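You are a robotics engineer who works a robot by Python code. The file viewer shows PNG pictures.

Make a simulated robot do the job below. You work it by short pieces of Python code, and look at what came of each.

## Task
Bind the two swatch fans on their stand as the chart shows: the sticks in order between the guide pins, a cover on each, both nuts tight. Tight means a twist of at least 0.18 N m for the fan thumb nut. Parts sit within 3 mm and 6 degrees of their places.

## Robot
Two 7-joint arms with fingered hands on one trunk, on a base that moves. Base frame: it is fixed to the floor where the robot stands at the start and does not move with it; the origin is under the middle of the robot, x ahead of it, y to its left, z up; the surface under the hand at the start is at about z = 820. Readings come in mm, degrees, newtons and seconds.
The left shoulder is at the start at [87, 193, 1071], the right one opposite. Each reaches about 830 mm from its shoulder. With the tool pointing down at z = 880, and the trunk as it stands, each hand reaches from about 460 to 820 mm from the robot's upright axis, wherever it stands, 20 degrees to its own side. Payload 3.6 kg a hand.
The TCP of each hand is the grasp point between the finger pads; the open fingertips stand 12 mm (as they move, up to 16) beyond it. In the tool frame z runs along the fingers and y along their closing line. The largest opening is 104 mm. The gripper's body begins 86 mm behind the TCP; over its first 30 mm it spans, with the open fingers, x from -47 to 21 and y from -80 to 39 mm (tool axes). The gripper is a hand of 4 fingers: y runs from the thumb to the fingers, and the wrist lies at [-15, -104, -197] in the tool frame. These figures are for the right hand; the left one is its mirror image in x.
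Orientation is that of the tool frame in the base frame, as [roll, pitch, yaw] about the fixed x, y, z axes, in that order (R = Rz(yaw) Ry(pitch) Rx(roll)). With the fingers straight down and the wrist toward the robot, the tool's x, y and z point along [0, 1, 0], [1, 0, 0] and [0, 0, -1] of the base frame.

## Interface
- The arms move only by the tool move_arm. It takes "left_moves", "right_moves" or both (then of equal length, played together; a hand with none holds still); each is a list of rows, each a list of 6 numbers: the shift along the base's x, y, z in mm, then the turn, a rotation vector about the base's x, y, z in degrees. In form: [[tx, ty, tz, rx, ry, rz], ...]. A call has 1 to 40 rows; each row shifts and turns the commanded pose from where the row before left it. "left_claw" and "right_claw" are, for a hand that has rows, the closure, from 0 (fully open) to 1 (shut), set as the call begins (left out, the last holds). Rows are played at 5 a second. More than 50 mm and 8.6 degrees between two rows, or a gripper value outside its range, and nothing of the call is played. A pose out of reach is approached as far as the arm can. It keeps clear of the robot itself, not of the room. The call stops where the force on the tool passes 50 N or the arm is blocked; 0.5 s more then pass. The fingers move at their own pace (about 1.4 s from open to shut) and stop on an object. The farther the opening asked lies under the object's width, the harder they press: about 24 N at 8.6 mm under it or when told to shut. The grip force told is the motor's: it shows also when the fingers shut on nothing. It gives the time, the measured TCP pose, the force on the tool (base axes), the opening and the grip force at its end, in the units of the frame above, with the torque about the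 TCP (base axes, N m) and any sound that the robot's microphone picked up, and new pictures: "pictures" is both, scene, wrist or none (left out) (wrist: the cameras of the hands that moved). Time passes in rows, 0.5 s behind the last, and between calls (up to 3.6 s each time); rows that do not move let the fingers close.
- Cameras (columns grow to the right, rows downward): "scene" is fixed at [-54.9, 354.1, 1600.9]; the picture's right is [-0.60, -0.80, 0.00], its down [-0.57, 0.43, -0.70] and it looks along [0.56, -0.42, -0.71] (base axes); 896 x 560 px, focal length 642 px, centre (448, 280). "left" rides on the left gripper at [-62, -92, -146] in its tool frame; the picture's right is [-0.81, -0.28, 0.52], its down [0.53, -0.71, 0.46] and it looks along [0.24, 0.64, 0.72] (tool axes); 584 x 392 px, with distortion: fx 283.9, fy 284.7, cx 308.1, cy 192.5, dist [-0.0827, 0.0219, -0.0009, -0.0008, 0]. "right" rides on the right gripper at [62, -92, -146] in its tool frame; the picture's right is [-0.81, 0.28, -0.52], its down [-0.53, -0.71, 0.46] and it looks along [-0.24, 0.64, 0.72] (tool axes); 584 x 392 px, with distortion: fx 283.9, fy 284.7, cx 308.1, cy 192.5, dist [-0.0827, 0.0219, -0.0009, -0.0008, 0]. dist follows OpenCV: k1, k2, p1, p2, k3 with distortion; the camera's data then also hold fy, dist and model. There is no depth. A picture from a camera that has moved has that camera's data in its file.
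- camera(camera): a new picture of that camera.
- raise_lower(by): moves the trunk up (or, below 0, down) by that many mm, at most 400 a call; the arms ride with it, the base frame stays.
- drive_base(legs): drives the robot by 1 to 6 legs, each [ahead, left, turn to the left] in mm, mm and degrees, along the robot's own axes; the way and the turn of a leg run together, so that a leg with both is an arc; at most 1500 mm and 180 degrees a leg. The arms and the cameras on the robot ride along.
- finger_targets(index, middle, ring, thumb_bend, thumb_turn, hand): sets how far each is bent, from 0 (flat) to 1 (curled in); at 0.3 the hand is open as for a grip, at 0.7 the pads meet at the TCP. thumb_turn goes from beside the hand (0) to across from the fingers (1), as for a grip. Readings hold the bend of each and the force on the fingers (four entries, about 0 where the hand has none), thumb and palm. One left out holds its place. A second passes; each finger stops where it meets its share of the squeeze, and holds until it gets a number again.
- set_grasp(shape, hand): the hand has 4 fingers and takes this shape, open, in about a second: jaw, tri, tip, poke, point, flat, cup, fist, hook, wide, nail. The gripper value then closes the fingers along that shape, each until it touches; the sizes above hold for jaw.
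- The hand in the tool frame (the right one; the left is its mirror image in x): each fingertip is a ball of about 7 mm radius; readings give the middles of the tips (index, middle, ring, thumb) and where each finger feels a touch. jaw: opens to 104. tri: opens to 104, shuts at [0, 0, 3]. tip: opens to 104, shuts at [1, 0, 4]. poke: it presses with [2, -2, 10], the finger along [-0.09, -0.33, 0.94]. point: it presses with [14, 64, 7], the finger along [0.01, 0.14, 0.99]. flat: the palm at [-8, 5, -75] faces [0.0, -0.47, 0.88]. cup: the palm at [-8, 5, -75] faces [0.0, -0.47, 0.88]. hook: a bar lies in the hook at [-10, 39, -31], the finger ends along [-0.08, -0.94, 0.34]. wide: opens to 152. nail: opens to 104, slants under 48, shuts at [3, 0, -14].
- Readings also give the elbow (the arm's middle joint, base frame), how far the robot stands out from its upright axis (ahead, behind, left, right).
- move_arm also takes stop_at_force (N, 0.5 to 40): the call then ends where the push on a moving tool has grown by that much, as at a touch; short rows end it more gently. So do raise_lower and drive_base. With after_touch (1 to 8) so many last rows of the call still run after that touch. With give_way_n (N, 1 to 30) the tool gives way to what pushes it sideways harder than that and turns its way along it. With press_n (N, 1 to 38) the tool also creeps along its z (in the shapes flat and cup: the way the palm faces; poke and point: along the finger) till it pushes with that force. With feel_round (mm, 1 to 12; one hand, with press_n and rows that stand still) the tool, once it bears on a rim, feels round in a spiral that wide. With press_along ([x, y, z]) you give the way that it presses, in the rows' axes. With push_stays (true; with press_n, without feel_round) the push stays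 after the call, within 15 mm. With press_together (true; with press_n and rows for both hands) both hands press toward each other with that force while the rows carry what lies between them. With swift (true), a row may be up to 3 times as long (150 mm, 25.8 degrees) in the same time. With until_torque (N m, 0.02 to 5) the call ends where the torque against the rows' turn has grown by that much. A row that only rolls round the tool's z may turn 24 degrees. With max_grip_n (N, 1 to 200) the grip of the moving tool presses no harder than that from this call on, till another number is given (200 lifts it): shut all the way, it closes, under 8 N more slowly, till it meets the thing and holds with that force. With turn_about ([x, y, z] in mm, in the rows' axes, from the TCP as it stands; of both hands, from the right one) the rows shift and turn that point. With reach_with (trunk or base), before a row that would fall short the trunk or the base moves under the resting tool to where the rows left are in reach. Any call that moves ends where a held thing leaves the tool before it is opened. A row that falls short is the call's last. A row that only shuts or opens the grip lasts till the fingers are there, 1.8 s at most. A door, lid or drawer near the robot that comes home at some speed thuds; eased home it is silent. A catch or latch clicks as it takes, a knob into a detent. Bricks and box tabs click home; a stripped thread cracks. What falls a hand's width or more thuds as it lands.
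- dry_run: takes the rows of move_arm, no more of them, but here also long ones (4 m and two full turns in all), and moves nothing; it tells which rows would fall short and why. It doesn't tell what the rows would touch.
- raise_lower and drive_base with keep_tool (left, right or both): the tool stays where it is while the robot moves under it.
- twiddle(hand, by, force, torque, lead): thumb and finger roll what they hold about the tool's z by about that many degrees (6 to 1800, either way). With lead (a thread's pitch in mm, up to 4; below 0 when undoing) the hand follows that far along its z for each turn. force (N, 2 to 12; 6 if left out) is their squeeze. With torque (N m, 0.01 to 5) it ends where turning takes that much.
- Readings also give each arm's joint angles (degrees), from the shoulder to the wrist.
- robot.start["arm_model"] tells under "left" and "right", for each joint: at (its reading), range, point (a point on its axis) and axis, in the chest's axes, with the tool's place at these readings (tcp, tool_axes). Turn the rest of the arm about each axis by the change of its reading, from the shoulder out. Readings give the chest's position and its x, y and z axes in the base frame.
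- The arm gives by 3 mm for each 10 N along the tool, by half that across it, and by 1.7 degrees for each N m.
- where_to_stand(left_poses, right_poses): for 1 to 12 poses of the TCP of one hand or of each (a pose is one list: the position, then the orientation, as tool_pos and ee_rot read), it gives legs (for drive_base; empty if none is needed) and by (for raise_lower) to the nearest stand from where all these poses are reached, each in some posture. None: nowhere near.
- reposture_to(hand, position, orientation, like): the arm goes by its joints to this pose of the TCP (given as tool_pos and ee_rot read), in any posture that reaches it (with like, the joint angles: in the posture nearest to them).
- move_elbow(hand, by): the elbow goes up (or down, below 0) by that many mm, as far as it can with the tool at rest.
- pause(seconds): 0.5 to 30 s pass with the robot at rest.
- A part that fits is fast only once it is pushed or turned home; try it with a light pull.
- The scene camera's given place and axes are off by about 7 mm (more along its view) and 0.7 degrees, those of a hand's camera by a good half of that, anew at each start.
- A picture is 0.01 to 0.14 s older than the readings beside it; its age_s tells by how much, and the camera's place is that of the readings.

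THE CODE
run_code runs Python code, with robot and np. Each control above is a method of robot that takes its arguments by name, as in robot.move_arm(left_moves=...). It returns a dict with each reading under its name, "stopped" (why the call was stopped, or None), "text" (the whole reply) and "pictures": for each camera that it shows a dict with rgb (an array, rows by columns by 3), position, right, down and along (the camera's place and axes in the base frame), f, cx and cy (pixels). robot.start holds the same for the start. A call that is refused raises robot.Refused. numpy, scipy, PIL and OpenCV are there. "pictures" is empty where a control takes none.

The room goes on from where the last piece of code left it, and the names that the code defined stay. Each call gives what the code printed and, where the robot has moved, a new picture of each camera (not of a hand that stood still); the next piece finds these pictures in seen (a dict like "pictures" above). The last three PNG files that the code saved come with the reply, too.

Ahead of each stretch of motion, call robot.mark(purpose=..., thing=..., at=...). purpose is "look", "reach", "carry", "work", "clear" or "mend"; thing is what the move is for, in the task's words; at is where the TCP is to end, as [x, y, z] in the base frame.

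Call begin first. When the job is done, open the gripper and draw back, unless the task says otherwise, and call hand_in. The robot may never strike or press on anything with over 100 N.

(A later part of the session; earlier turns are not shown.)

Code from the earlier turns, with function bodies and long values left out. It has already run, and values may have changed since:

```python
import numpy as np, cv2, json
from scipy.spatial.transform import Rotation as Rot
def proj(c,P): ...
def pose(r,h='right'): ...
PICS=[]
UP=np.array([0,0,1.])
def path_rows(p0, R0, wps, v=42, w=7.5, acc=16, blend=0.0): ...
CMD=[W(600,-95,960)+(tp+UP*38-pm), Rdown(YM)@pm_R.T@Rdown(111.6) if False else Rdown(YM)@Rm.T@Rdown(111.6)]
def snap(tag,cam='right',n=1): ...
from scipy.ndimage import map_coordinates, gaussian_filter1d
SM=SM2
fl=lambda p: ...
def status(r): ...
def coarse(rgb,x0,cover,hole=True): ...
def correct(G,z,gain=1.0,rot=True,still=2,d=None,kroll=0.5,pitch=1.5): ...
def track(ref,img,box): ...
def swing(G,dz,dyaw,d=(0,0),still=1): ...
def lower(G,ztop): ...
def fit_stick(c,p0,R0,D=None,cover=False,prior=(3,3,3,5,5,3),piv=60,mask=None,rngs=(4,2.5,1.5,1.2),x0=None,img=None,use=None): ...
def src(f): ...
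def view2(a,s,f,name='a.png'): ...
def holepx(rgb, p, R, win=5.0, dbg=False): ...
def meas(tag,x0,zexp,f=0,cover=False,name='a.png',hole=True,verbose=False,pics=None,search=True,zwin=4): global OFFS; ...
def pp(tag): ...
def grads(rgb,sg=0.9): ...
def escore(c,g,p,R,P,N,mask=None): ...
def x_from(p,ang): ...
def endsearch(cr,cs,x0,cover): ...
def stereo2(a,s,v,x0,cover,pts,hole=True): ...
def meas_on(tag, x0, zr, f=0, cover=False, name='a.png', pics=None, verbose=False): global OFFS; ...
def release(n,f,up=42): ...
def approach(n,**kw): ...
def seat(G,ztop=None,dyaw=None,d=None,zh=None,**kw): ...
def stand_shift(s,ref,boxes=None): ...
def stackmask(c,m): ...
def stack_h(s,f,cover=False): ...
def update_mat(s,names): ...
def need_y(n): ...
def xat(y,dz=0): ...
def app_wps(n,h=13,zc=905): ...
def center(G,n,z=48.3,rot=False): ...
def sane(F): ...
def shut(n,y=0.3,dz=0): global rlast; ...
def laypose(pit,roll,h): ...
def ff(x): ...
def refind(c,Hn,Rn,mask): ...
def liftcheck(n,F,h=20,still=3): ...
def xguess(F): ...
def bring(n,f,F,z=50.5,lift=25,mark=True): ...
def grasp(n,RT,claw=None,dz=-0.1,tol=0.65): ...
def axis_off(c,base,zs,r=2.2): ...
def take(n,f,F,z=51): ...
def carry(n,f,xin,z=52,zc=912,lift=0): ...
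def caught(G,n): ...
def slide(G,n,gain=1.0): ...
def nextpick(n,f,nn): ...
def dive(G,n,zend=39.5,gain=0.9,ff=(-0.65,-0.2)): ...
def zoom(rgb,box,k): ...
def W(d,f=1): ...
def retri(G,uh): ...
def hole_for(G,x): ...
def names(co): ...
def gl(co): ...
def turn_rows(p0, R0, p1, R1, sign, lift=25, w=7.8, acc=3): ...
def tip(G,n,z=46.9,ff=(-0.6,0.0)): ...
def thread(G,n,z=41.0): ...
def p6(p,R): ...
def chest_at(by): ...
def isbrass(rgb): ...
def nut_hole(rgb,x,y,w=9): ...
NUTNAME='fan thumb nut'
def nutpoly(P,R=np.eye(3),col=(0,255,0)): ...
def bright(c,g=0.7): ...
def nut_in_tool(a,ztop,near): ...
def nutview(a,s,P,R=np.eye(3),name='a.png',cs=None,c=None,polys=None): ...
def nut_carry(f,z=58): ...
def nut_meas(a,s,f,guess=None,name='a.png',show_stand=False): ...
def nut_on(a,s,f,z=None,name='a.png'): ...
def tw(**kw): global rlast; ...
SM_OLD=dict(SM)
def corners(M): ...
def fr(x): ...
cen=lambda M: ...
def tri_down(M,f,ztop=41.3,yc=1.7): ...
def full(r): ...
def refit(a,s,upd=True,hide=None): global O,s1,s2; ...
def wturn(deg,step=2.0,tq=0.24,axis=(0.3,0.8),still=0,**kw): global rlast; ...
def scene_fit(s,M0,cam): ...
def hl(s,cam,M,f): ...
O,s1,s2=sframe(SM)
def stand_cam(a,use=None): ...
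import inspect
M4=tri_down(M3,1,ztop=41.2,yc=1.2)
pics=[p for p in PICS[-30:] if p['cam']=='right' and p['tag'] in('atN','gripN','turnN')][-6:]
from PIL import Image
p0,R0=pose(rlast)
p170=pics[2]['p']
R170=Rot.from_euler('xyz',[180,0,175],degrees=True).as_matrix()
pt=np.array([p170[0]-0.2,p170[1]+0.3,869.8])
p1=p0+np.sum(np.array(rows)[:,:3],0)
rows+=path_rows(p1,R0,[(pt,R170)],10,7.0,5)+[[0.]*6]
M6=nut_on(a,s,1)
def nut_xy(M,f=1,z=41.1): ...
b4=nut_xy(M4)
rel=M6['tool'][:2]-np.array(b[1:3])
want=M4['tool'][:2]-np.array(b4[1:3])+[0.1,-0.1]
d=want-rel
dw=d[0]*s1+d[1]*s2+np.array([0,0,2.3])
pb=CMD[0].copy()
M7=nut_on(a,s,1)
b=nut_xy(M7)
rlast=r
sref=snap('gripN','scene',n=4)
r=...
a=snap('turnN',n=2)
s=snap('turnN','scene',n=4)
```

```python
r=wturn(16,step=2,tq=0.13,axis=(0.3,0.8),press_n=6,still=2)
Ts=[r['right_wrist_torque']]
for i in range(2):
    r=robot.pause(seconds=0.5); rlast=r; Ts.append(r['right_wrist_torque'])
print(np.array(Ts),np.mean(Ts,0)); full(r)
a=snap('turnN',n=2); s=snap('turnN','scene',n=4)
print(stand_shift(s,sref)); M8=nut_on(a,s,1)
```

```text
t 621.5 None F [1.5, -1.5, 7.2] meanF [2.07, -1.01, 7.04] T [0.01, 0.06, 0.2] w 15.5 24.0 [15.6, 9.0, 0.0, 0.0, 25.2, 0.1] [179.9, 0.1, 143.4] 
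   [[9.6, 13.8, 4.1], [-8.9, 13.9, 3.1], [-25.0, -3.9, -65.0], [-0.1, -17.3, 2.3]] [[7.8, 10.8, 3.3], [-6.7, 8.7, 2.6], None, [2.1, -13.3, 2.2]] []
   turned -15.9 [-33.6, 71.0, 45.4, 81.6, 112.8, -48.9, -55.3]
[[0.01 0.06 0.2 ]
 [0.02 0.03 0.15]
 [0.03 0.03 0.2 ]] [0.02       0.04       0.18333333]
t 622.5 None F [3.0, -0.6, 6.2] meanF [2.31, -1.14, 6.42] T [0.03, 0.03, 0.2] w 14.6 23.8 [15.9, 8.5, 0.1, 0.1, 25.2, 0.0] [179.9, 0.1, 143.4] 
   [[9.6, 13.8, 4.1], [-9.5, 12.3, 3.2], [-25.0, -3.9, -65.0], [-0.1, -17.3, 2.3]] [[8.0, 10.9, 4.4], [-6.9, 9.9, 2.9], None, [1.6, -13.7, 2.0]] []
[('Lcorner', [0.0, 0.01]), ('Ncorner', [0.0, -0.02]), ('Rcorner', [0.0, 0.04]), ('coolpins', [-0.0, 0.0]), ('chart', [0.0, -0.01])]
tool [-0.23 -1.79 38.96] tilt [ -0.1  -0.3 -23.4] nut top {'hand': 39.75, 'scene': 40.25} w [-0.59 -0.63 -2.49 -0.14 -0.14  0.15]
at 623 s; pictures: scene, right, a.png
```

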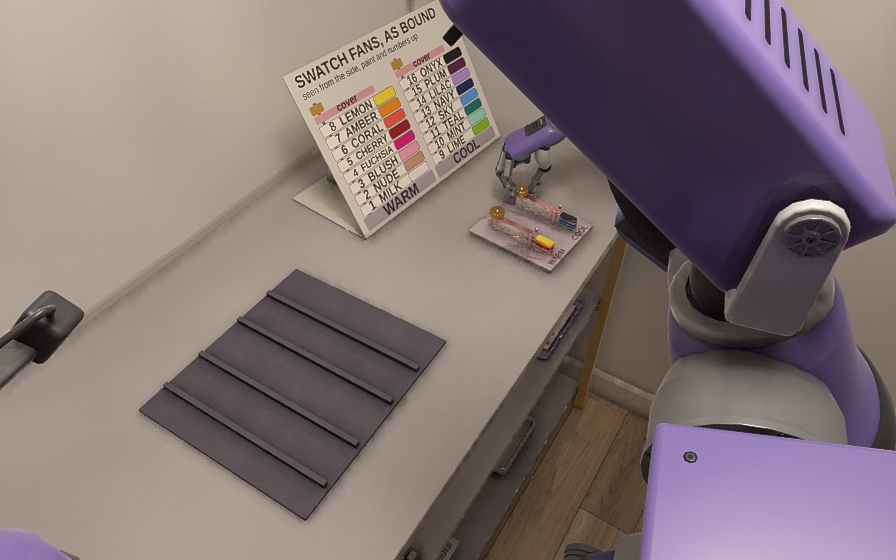

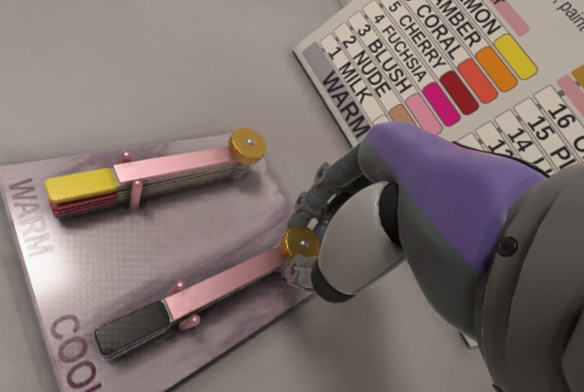

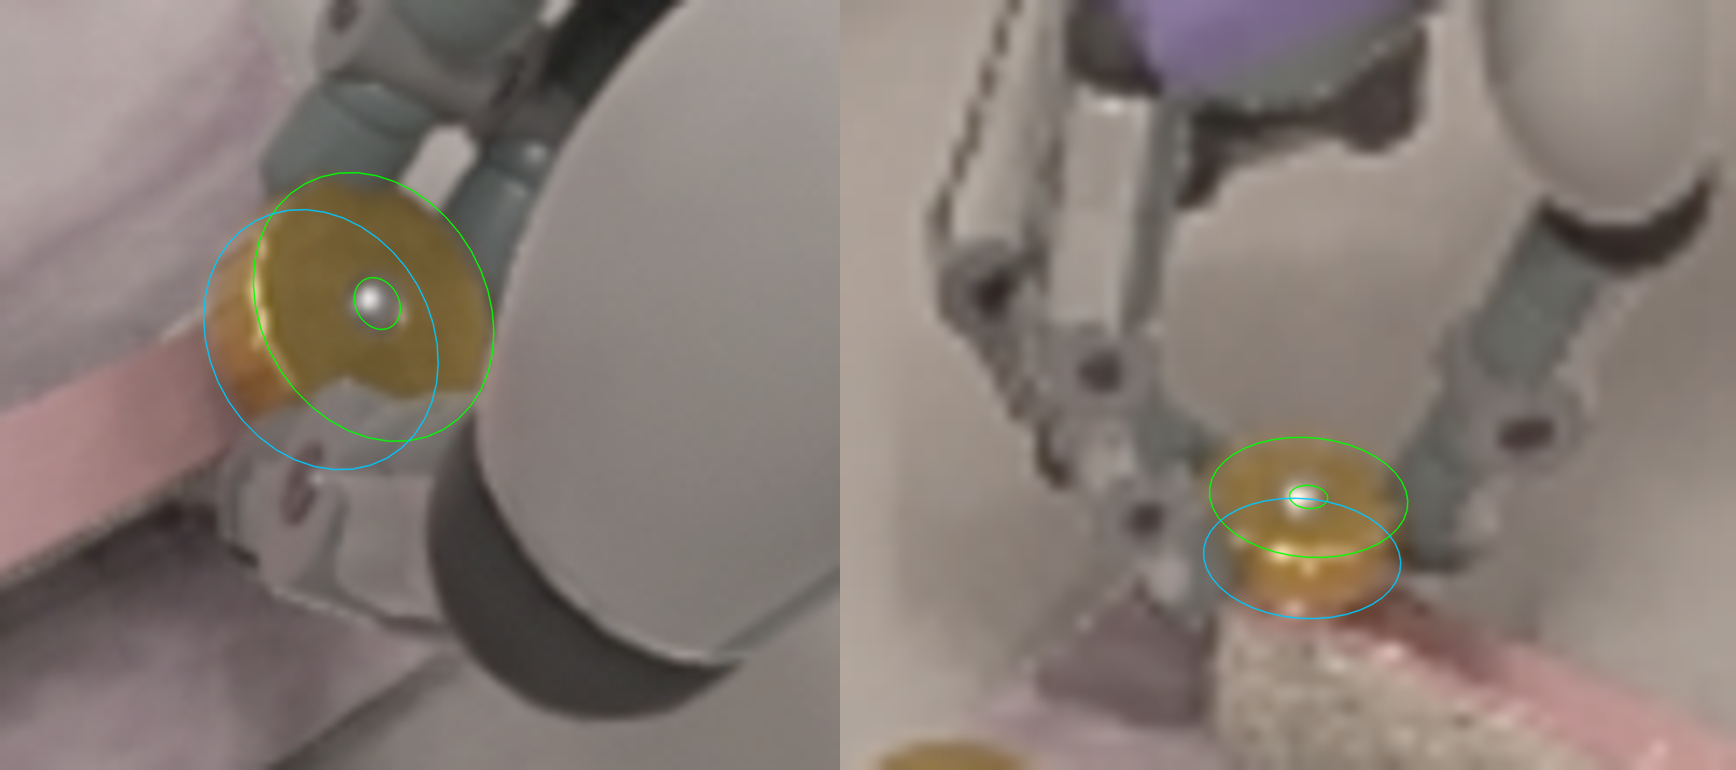

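```python
aN=snap('holdN',n=12)
pics=[p for p in PICS[-60:] if p['cam']=='right' and p['tag'] in('atN','gripN','turnN','holdN')]
yaw=lambda p: np.degrees(np.arctan2(p['R'][1,0],p['R'][0,0]))%360
print([(p['tag'],round(yaw(p),1)) for p in pics])
pics=pics[-11:]
def face(p,f=1,z=41.1,res=0.15):
    v,rep=stand_cam(p); c=dict(v['cf']); c['rgb']=p['c']['rgb']; b=nut_xy(dict(cf=c),f)
    g=np.arange(-15,15,res); X,Y=np.meshgrid(g,g); P=W([b[1],b[2],z],f)+X.reshape(-1,1)*s1-Y.reshape(-1,1)*s2
    u=proj(c,P); im=c['rgb'].astype(np.float32); lum=im[...,0]*0.5+im[...,1]*0.5
    I=map_coordinates(lum,[u[:,1],u[:,0]],order=3).reshape(X.shape)
    Bm=((im[...,0]+im[...,1])/2-im[...,2])/(im.sum(-1)/3+8); Bv=map_coordinates(Bm,[u[:,1],u[:,0]],order=1).reshape(X.shape)
    Rr=np.hypot(X,Y); m=((Rr>4.0)&(Rr<11.2)&(cv2.erode(Bv,np.ones((15,15)))>0.45)).astype(np.float32)
    L=np.log(np.maximum(I,1)); bl=lambda A,s_: cv2.GaussianBlur(A*m,(0,0),s_)/(cv2.GaussianBlur(m,(0,0),s_)+1e-4)
    return I,(bl(L,3)-bl(L,16))*m,m
FF=[face(p) for p in pics]
t=[np.clip(128+h*2500,0,255).astype(np.uint8) for I,h,m in FF]; t+= [np.zeros_like(t[0])]*(12-len(t))
Image.fromarray(cv2.resize(np.vstack([np.hstack(t[i*4:i*4+4]) for i in range(3)]),None,fx=1.6,fy=1.6)).save('b.png')
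def relrot(A,B):
    out=[]; n=A[1].shape[0]; angs=np.arange(-130,131,1.)
    for ang in angs:
        Mx=cv2.getRotationMatrix2D((n/2,n/2),ang,1); h=cv2.warpAffine(A[1],Mx,(n,n)); m=cv2.warpAffine(A[2],Mx,(n,n))*B[2]
        out.append((h*B[1]*m).sum()/np.sqrt((h*h*m).sum()*(B[1]**2*m).sum()+1e-12))
    out=np.array(out); k=out.argmax(); return angs[k],round(float(out[k]),2),round(float(out[130]),2)
for i in range(len(pics)-1): print(pics[i]['tag'],round(yaw(pics[i]),1),'->',pics[i+1]['tag'],round(yaw(pics[i+1]),1),relrot(FF[i],FF[i+1]),'to last',relrot(FF[i],FF[-1]))
```

```text
[('gripN', np.float64(183.7)), ('turnN', np.float64(170.4)), ('turnN', np.float64(150.4)), ('turnN', np.float64(130.7)), ('turnN', np.float64(122.9)), ('turnN', np.float64(115.2)), ('atN', np.float64(189.8)), ('gripN', np.float64(189.8)), ('turnN', np.float64(170.5)), ('turnN', np.float64(150.3)), ('turnN', np.float64(130.3)), ('turnN', np.float64(122.0)), ('atN', np.float64(174.8)), ('atN', np.float64(174.9)), ('turnN', np.float64(159.3)), ('turnN', np.float64(143.4)), ('holdN', np.float64(143.4))]
atN 189.8 -> gripN 189.8 (np.float64(3.0), 0.56, 0.55) to last (np.float64(114.0), 0.32, -0.0)
gripN 189.8 -> turnN 170.5 (np.float64(-19.0), 0.83, 0.33) to last (np.float64(-49.0), 0.67, -0.05)
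turnN 170.5 -> turnN 150.3 (np.float64(-20.0), 0.79, 0.27) to last (np.float64(-29.0), 0.63, 0.1)
turnN 150.3 -> turnN 130.3 (np.float64(-22.0), 0.51, 0.25) to last (np.float64(-9.0), 0.46, 0.35)
turnN 130.3 -> turnN 122.0 (np.float64(-6.0), 0.63, 0.56) to last (np.float64(10.0), 0.65, 0.46)
turnN 122.0 -> atN 174.8 (np.float64(52.0), 0.41, 0.24) to last (np.float64(23.0), 0.58, 0.03)
atN 174.8 -> atN 174.9 (np.float64(7.0), 0.49, 0.42) to last (np.float64(101.0), 0.39, 0.13)
atN 174.9 -> turnN 159.3 (np.float64(-15.0), 0.42, 0.28) to last (np.float64(130.0), 0.3, 0.17)
turnN 159.3 -> turnN 143.4 (np.float64(-17.0), 0.86, 0.29) to last (np.float64(-17.0), 0.87, 0.3)
turnN 143.4 -> holdN 143.4 (np.float64(0.0), 0.99, 0.99) to last (np.float64(0.0), 0.99, 0.99)
at 623 s; pictures: b.png
```

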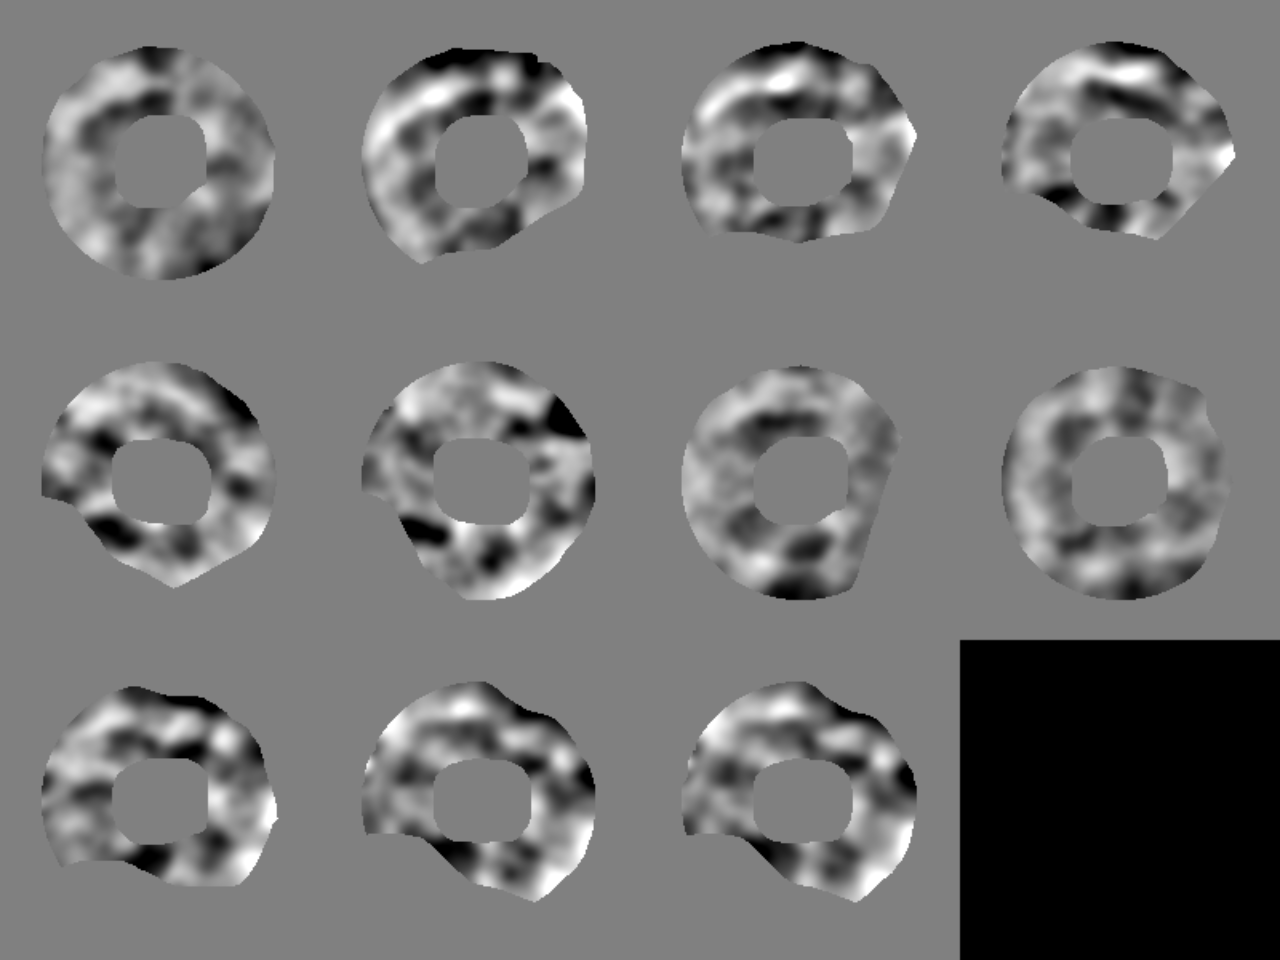

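```python
allp=[p for p in PICS[-75:] if p['cam']=='right' and p['tag'] in('atN','gripN','turnN')]
alls=[p for p in PICS[-75:] if p['cam']=='scene' and p['tag'] in('atN','gripN','turnN')]
print([(p['tag'],round(float(yaw(p)),1),p['p'].tolist()) for p in allp])
def tile(p,box,k,gain=1.6):
    x0,y0,x1,y1=box; im=p['c']['rgb'][y0:y1,x0:x1].astype(np.float32)
    im=cv2.resize(im,None,fx=k,fy=k,interpolation=cv2.INTER_LANCZOS4); im=np.clip(im*gain,0,255).astype(np.uint8)
    cv2.putText(im,'%s %.0f'%(p['tag'],yaw(p)),(4,16),cv2.FONT_HERSHEY_SIMPLEX,0.55,(255,255,255),1); return im
t=[tile(p,(268,220,328,296),6,1.4) for p in allp[-16:]]; t+=[np.zeros_like(t[0])]*(16-len(t))
Image.fromarray(np.vstack([np.hstack(t[i*4:i*4+4]) for i in range(2)])).save('a.png')
Image.fromarray(np.vstack([np.hstack(t[i*4:i*4+4]) for i in range(2,4)])).save('b.png')
t=[]
for p in alls[-16:]:
    u=(497,213) if p['p'][1]>-290 else (523,191)
    t.append(tile(p,(u[0]-16,u[1]-12,u[0]+20,u[1]+16),12,1.25))
t+=[np.zeros_like(t[0])]*(16-len(t))
Image.fromarray(np.vstack([np.hstack(t[i*4:i*4+4]) for i in range(4)])).save('c.png')
```

```text
[('atN', 184.0, [617.4, -237.9, 871.1]), ('gripN', 183.7, [617.4, -238.0, 871.1]), ('turnN', 170.4, [617.5, -238.2, 871.1]), ('turnN', 150.4, [618.1, -238.7, 871.4]), ('turnN', 130.7, [618.1, -239.3, 870.6]), ('turnN', 122.9, [617.7, -239.2, 871.3]), ('turnN', 115.2, [618.3, -240.5, 871.1]), ('atN', 189.8, [633.6, -316.6, 870.1]), ('gripN', 189.8, [634.9, -317.7, 869.6]), ('turnN', 170.5, [634.7, -317.5, 867.6]), ('turnN', 150.3, [634.4, -317.3, 867.3]), ('turnN', 130.3, [633.5, -317.8, 867.4]), ('turnN', 122.0, [635.6, -319.8, 866.7]), ('atN', 174.8, [632.2, -313.8, 867.5]), ('atN', 174.9, [633.7, -316.9, 870.5]), ('turnN', 159.3, [635.1, -314.6, 870.2]), ('turnN',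 143.4, [634.6, -316.7, 870.7])]
at 623 s; pictures: a.png, b.png, c.png
```

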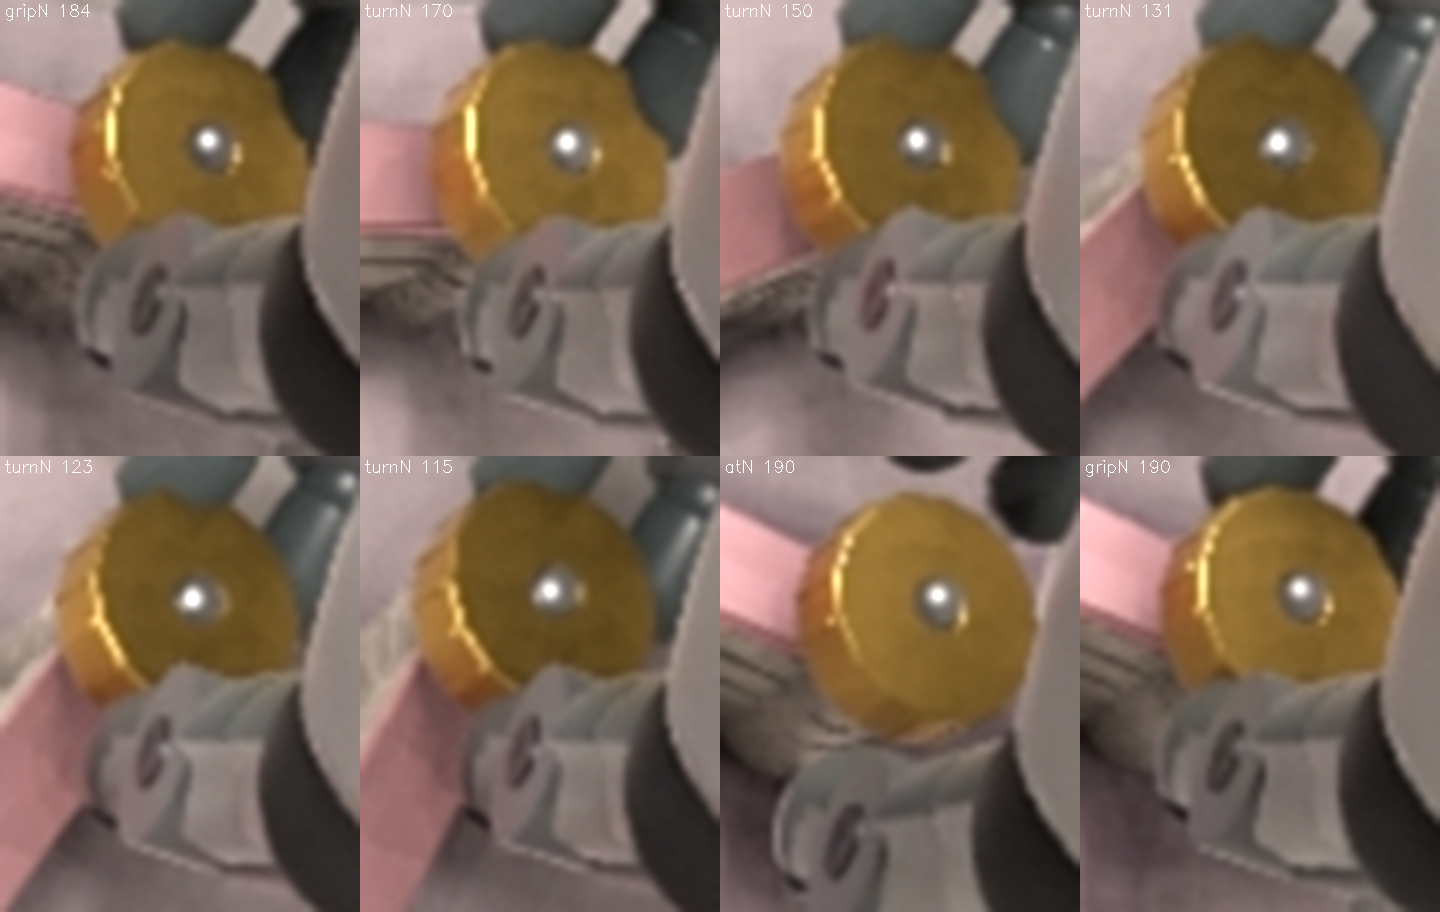

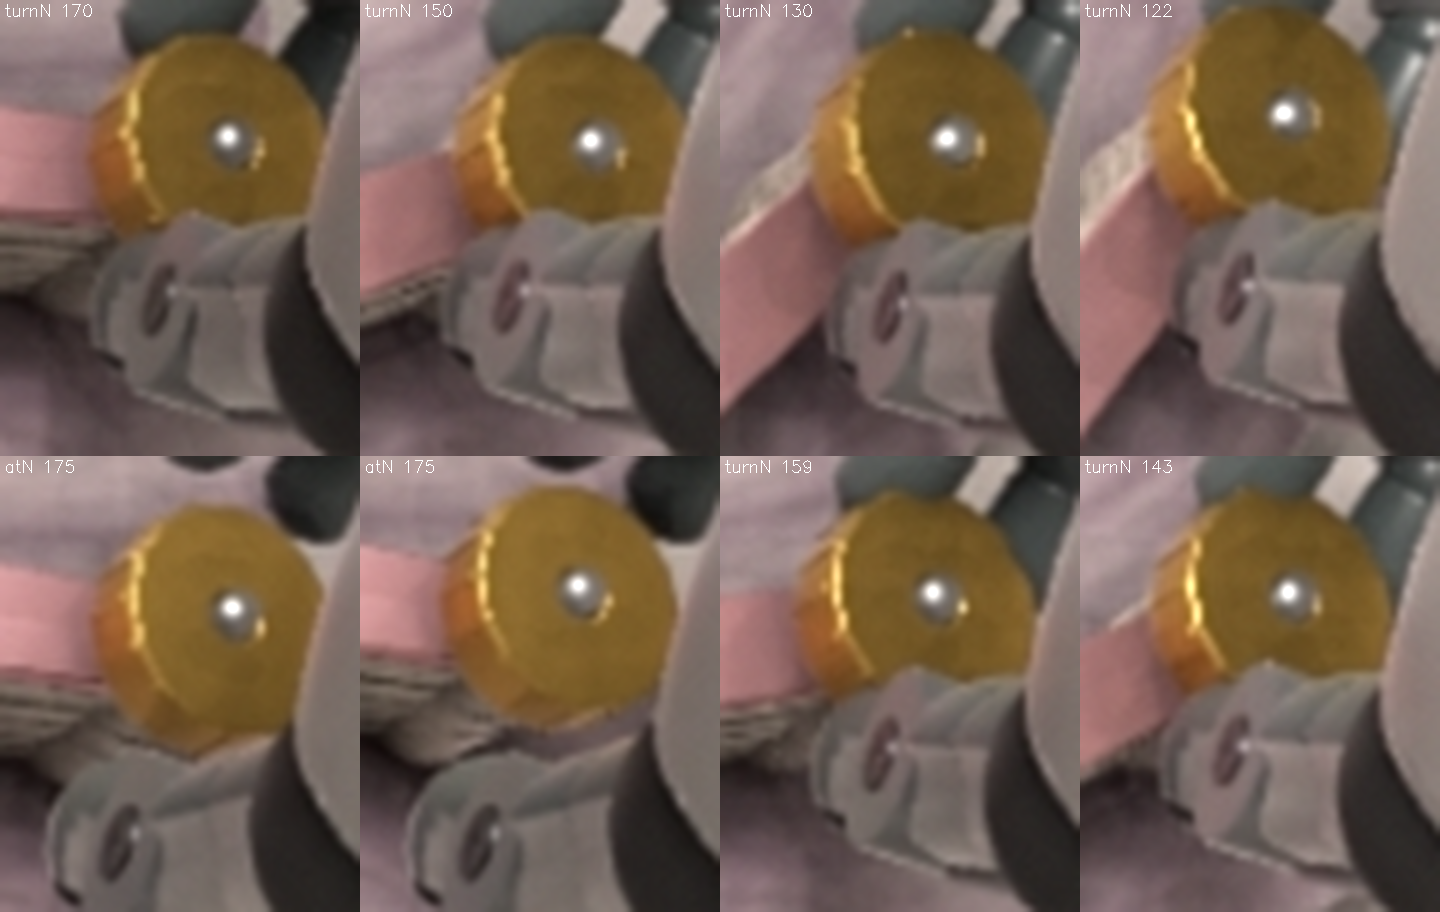

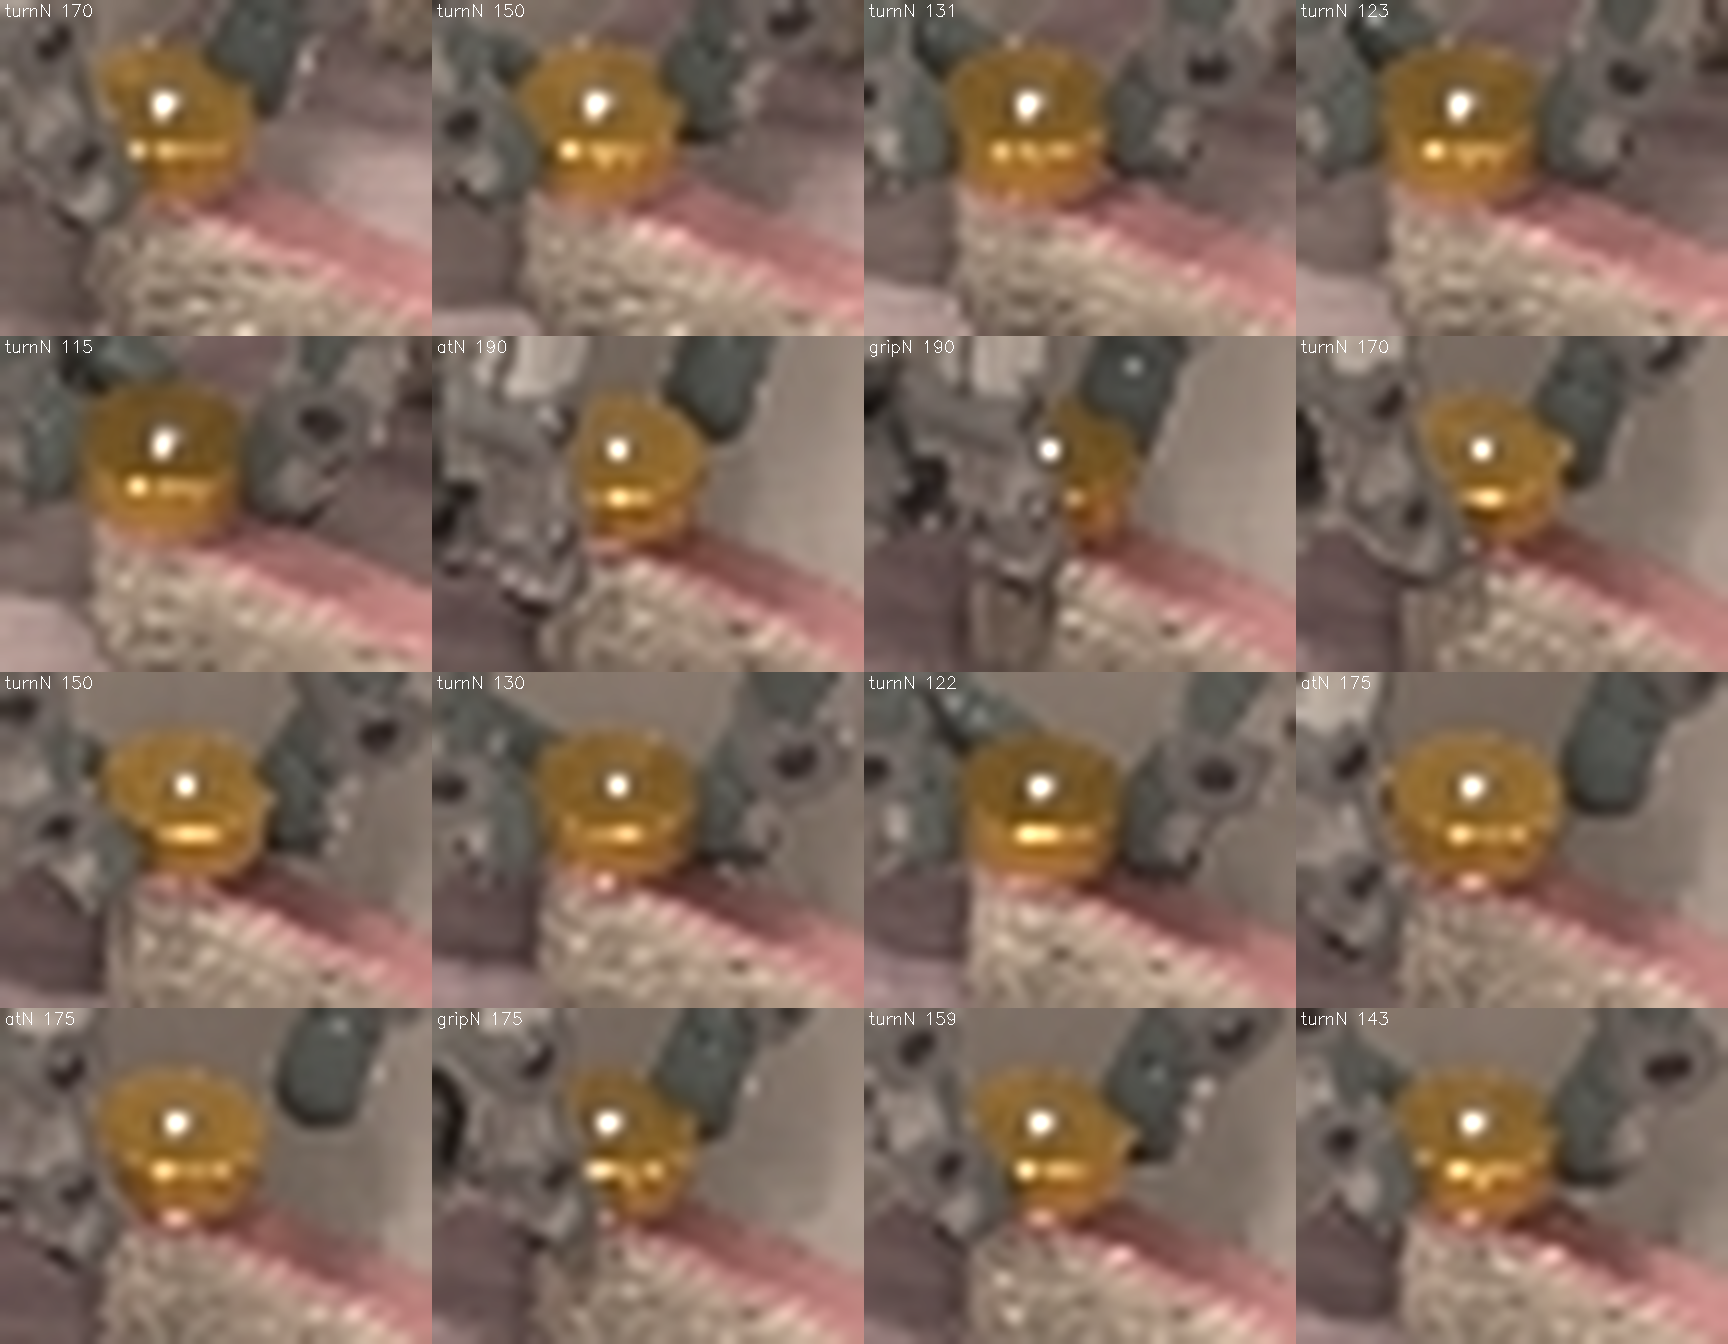

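```python
def unroll(p,f,zt=41.1,Rn=12.8):
    v,rep=stand_cam(p); c=dict(v['cf']); c['rgb']=p['c']['rgb']; b=nut_xy(dict(cf=c),f,zt)
    az=np.radians(np.arange(90,330,0.25)); C=W([b[1],b[2],zt],f)
    prof=[(r_,0) for r_ in np.arange(9,Rn,0.15)]+[(Rn,-z_) for z_ in np.arange(0,11,0.15)]
    P=np.array([[C+r_*(np.cos(t_)*s1+np.sin(t_)*s2)+z_*UP for t_ in az] for r_,z_ in prof]); u=proj(c,P.reshape(-1,3))
    im=c['rgb'].astype(np.float32)
    I=np.stack([map_coordinates(im[...,k],[u[:,1],u[:,0]],order=3) for k in range(3)],-1).reshape(P.shape)
    return I
def strip(p,f):
    I=unroll(p,f); g=I[...,:2].mean(2); hp=g-cv2.GaussianBlur(g,(0,0),sigmaX=40,sigmaY=0.1); o=np.clip(np.stack([128+hp*5]*3,-1),0,255)
    im=np.hstack([np.clip(I*1.4,0,255)[:,80:880],o[:,80:880]]).astype(np.uint8).copy()
    cv2.putText(im,'%s %.0f'%(p['tag'],yaw(p)),(4,16),cv2.FONT_HERSHEY_SIMPLEX,0.55,(255,255,255),1)
    for k in range(0,1600,40): im[-3:,k]=(0,255,255)
    return im
SMsave=dict(SM)
cool=[p for p in allp if p['p'][1]<-290]
Image.fromarray(np.vstack([strip(p,1) for p in cool])).save('a.png')
warm=[p for p in allp if p['p'][1]>-290]
print([round(float(yaw(p))) for p in warm], SM, SM_OLD)
```

```text
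[184, 184, 170, 150, 131, 123, 115] {'x': np.float64(611.2065930796572), 'y': np.float64(-240.82660858374774), 'z': np.float64(829.0041319478391), 'yaw': np.float64(16.704972451699742), 'an': np.float64(134.81872291984018), 'af': np.float64(35.16186518746938), 'bl': np.float64(34.905827955563225), 'br': np.float64(113.9882357842564), 'sp': np.float64(78.99358951375658), 'ag': np.float64(76.59038734329536), 'sg': np.float64(9.688110122719491), 'hg': np.float64(33.385059073062706), 'rg': np.float64(2.3608052566955626), 'hp': np.float64(44.088883553210536), 'rp': np.float64(2.3966525806847634)} {'x': np.float64(600.1982356514051), 'y': np.float64(-240.82005349470327), 'z': np.float64(829.0041319478391), 'yaw': np.float64(20.98908709161374), 'an': np.float64(134.81872291984018), 'af': np.float64(35.16186518746938), 'bl': np.float64(34.905827955563225), 'br': np.float64(113.9882357842564), 'sp': np.float64(78.99358951375658), 'ag': np.float64(76.59038734329536), 'sg': np.float64(9.688110122719491), 'hg': np.float64(33.385059073062706), 'rg': np.float64(2.3608052566955626), 'hp': np.float64(44.088883553210536), 'rp': np.float64(2.3966525806847634)}
at 623 s; pictures: a.png
```

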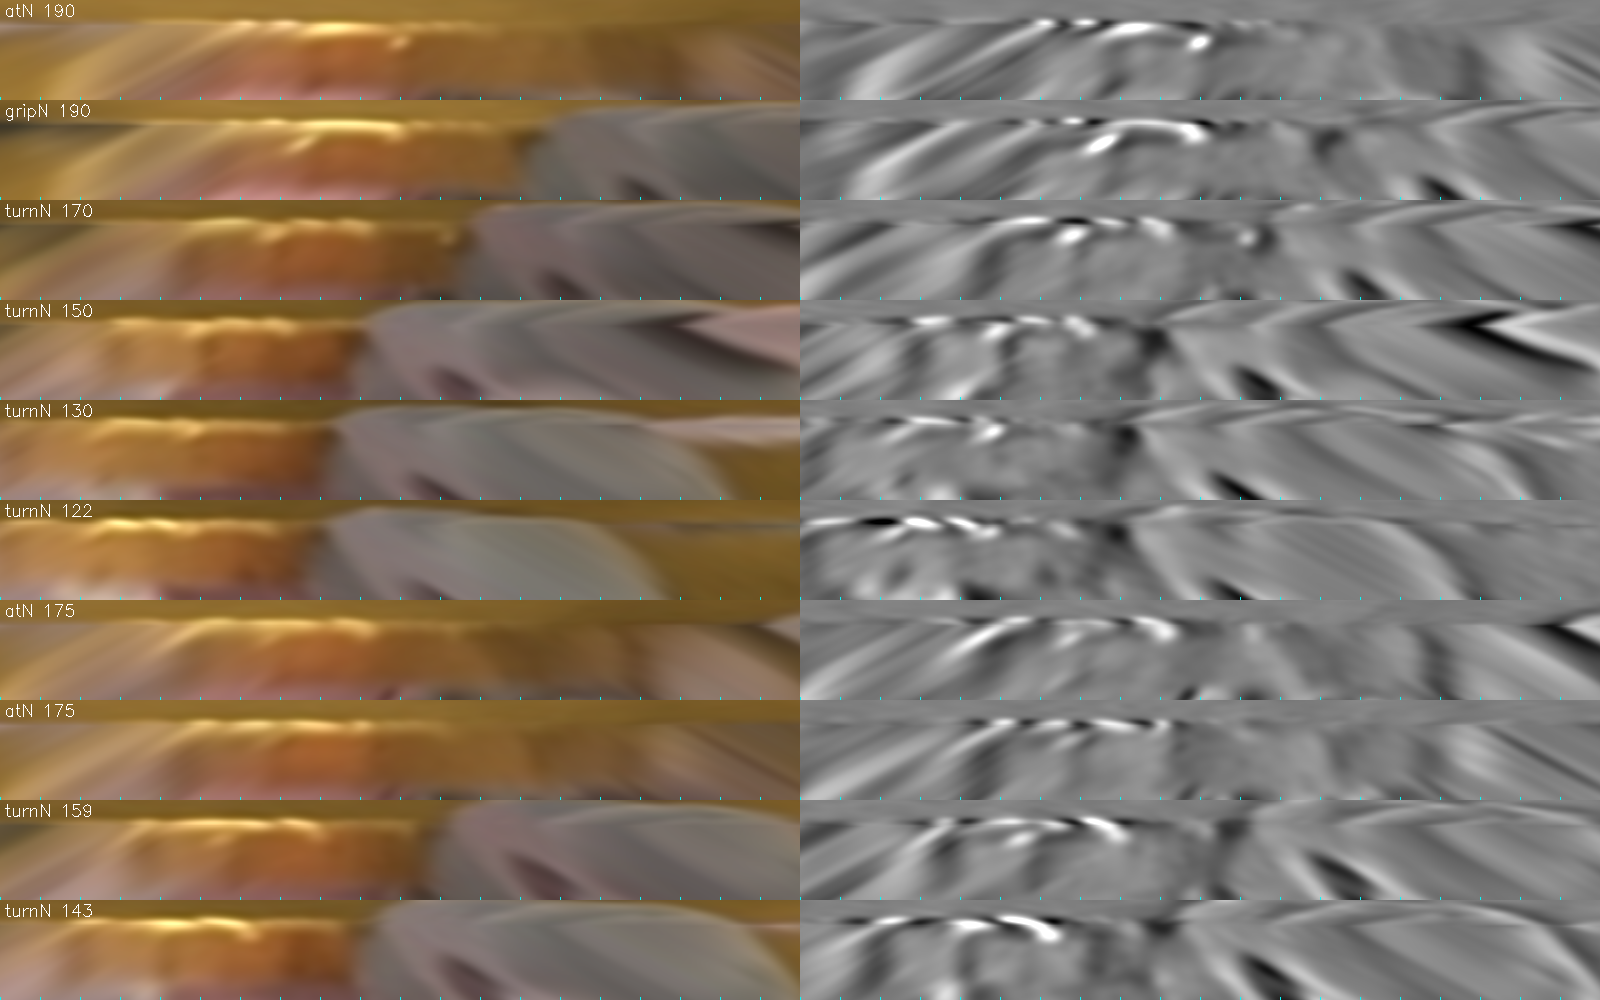

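```python
def hold_T(n=4):
    global rlast
    Ts=[rlast['right_wrist_torque']]; Fs=[]
    for i in range(n):
        r=robot.pause(seconds=0.5); rlast=r; Ts.append(r['right_wrist_torque']); Fs.append(r['right_mean force'])
    print('Tz',np.array(Ts)[:,2],'mean',np.round(np.mean(Ts,0),3),'F',np.round(np.mean(Fs,0),1)); full(r); return np.mean(Ts,0)
r=wturn(14,step=2,tq=0.12,axis=(0.8,0.8),press_n=5)
hold_T(3)
a=snap('turnN',n=2); s=snap('turnN','scene',n=4)
print(stand_shift(s,sref)); M8=nut_on(a,s,1)
cool.append(a)
Image.fromarray(np.vstack([strip(p,1) for p in cool[-4:]])).save('b.png')
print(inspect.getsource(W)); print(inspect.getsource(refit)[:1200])
```

```text
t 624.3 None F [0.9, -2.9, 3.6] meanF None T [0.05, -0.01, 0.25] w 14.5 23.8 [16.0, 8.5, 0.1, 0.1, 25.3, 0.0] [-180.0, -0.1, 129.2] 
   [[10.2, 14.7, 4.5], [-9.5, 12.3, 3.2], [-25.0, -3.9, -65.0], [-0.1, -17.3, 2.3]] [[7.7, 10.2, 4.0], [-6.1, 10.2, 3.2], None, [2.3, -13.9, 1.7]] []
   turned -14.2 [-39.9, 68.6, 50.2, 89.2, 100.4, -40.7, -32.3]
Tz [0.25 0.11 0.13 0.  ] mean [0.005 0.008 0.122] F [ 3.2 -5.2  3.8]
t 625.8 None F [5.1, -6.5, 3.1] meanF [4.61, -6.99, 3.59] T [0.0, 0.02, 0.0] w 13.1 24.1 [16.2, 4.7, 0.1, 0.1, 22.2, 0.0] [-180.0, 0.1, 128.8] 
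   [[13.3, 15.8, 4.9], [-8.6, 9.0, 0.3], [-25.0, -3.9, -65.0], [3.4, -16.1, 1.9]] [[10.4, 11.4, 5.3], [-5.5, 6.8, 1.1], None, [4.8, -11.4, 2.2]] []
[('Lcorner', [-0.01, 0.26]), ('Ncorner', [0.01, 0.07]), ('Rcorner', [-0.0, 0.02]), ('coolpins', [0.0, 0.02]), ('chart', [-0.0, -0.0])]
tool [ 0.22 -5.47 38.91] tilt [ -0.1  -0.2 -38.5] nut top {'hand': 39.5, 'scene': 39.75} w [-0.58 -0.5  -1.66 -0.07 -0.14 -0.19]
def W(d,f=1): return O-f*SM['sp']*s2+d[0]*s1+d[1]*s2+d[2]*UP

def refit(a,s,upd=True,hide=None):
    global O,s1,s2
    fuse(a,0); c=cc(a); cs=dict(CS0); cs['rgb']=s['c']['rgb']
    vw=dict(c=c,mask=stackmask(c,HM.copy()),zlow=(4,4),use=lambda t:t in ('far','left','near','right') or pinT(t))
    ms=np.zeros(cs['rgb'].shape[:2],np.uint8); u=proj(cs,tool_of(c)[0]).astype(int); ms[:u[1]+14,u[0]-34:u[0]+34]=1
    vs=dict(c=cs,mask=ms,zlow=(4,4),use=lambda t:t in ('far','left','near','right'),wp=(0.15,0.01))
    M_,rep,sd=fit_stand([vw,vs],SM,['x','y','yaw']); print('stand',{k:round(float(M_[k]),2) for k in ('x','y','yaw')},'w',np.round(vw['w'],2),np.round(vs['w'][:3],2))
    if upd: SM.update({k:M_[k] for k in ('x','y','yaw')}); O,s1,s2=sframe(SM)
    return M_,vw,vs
at 626 s; pictures: scene, right, a.png, b.png
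```

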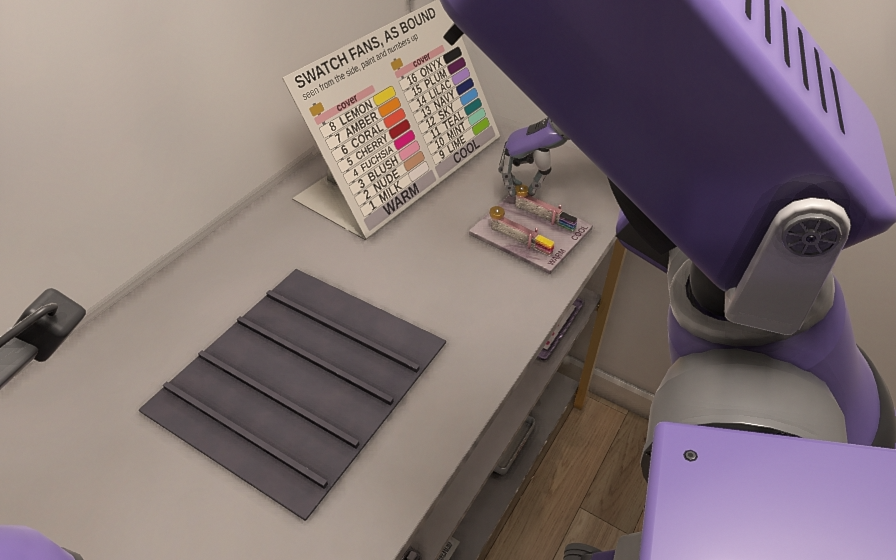

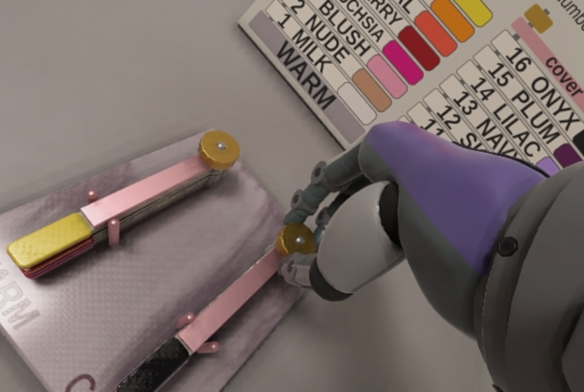

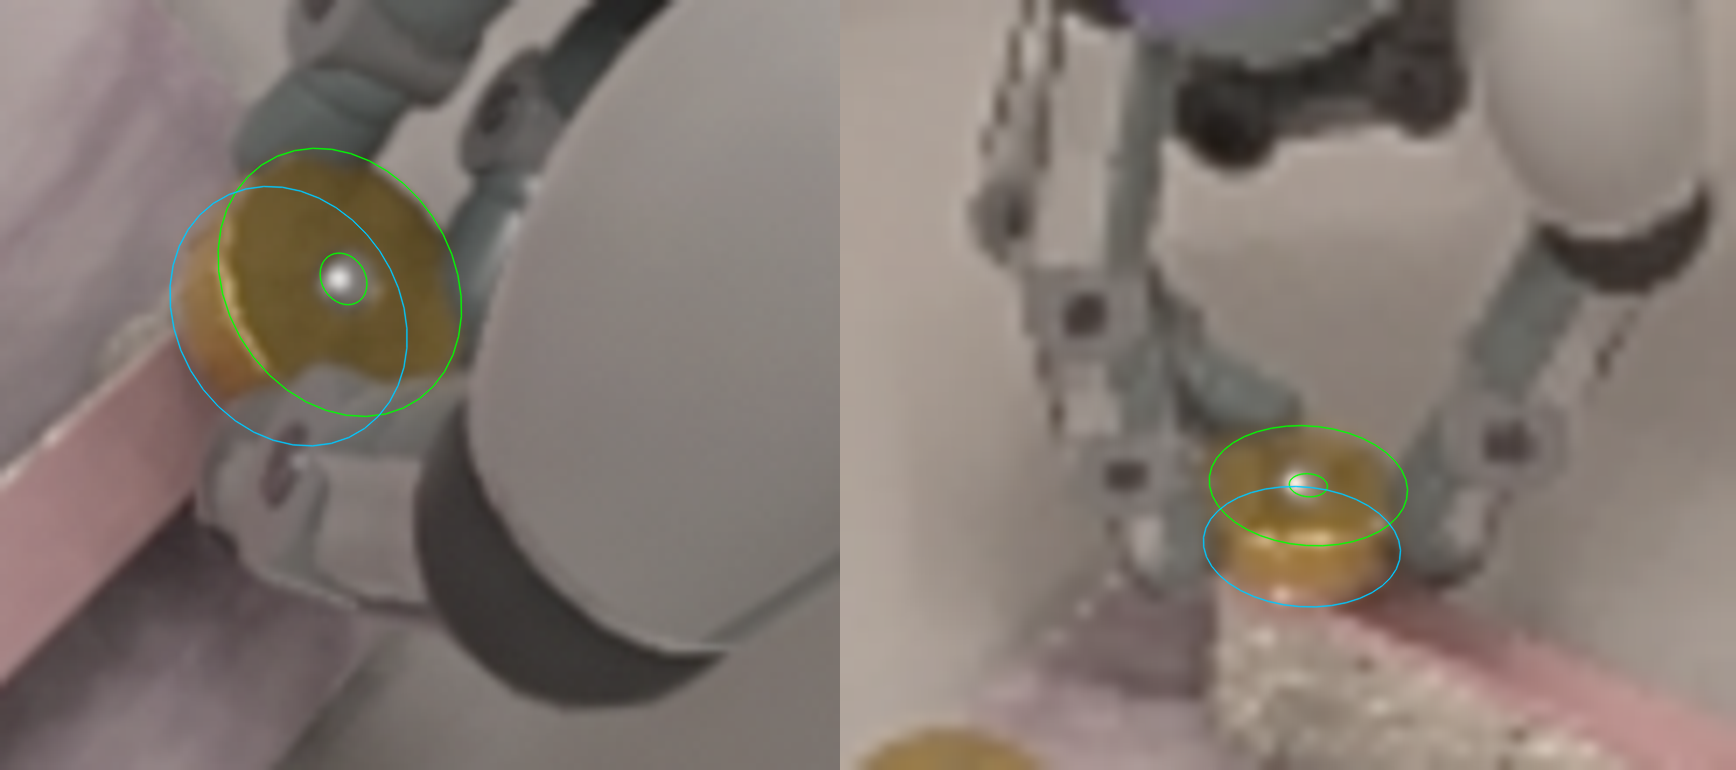

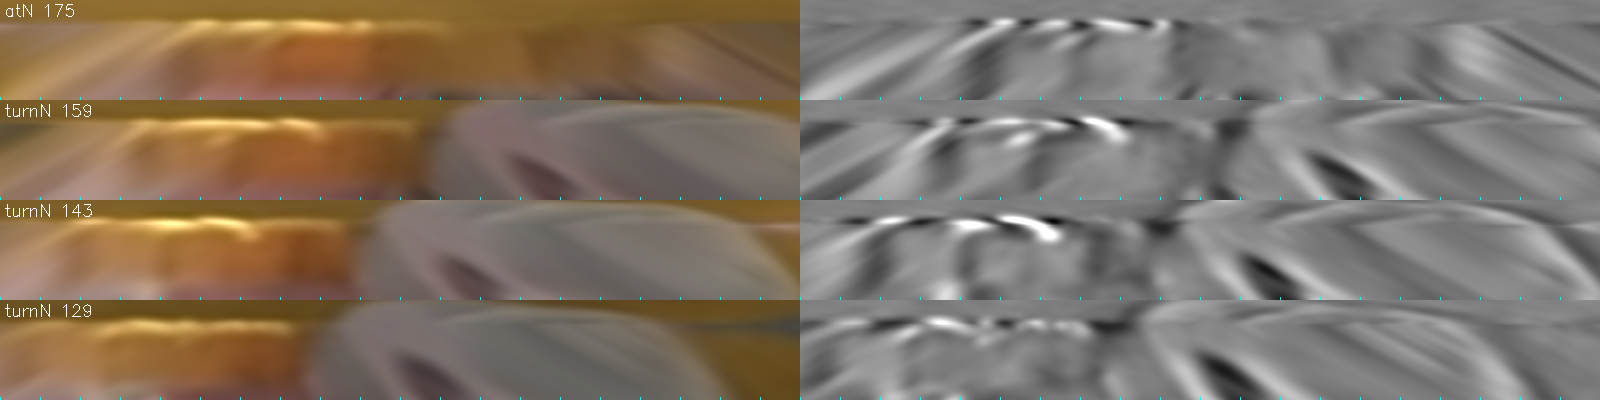

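```python
print(rlast['right_tool_pos'],rlast['right_ee_rot'])
p0,R0=pose(rlast); R1=Rot.from_euler('xyz',[180,0,190],degrees=True).as_matrix()
rows=[[0,0,0.3,0,0,0],[0,0,0.5,0,0,0]]
sw=path_rows(p0,R0,[(p0+[0.6,-0.6,0.5],R1)],10,7.5,5); rows+=sw+[[0.]*6]
print(len(rows),robot.dry_run(right_moves=rows)['text'][:100])
robot.mark(purpose='work',thing=NUTNAME,at=[634.0,-316.8,870.2])
r=robot.move_arm(right_moves=rows,right_claw=0.655); rlast=r; CMD[0],CMD[1]=pose(r); full(r); print(r['right_tool_pos'],r['right_joint angles'])
a=snap('atN',n=3); s=snap('atN','scene',n=4); print(stand_shift(s,sref))
M9=nut_on(a,s,1); b=nut_xy(M9); print(np.round(b[1:3],2),np.round(b[3],1),'rel',np.round(M9['tool'][:2]-b[1:3],2),'want',want)
cool.append(a); Image.fromarray(np.vstack([strip(p,1) for p in cool[-4:]])).save('b.png')
```

```text
[636.8, -320.5, 869.7] [-180.0, 0.1, 128.8]
13 every row is in reach
right fingertips at the last pose, as now bent (base frame): [[619.0, -305.0, 
t 629.6 None F [0.1, -0.1, -0.6] meanF None T [0.02, -0.02, 0.0] w 38.0 0.0 [0.1, 0.1, 0.0, 0.1, 0.1, 0.0] [-179.7, -0.1, -170.0] 
   [[9.5, 25.2, 3.7], [-9.2, 24.7, 4.0], [-25.3, -6.7, -54.6], [0.2, -25.8, 3.2]] None []
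[634.0, -317.9, 868.2] [-44.6, 101.0, 21.5, 51.5, 164.7, -72.8, -121.8]
[('Lcorner', [1.82, 3.38]), ('Ncorner', [0.48, 1.14]), ('Rcorner', [-0.01, 0.67]), ('coolpins', [-0.71, 1.42]), ('chart', [0.0, -0.0])]
tool [-1.02 -0.85 37.93] tilt [-0.2  0.1 22.4] nut top {'hand': 48.0, 'scene': 36.75} w [-2.4   1.48 -1.77  0.07 -0.04 -0.64]
[-1.8  4. ] [306.5 237.3] rel [ 0.78 -4.85] want [-0.3        -1.95641049]
at 630 s; pictures: scene, right, a.png, b.png
```

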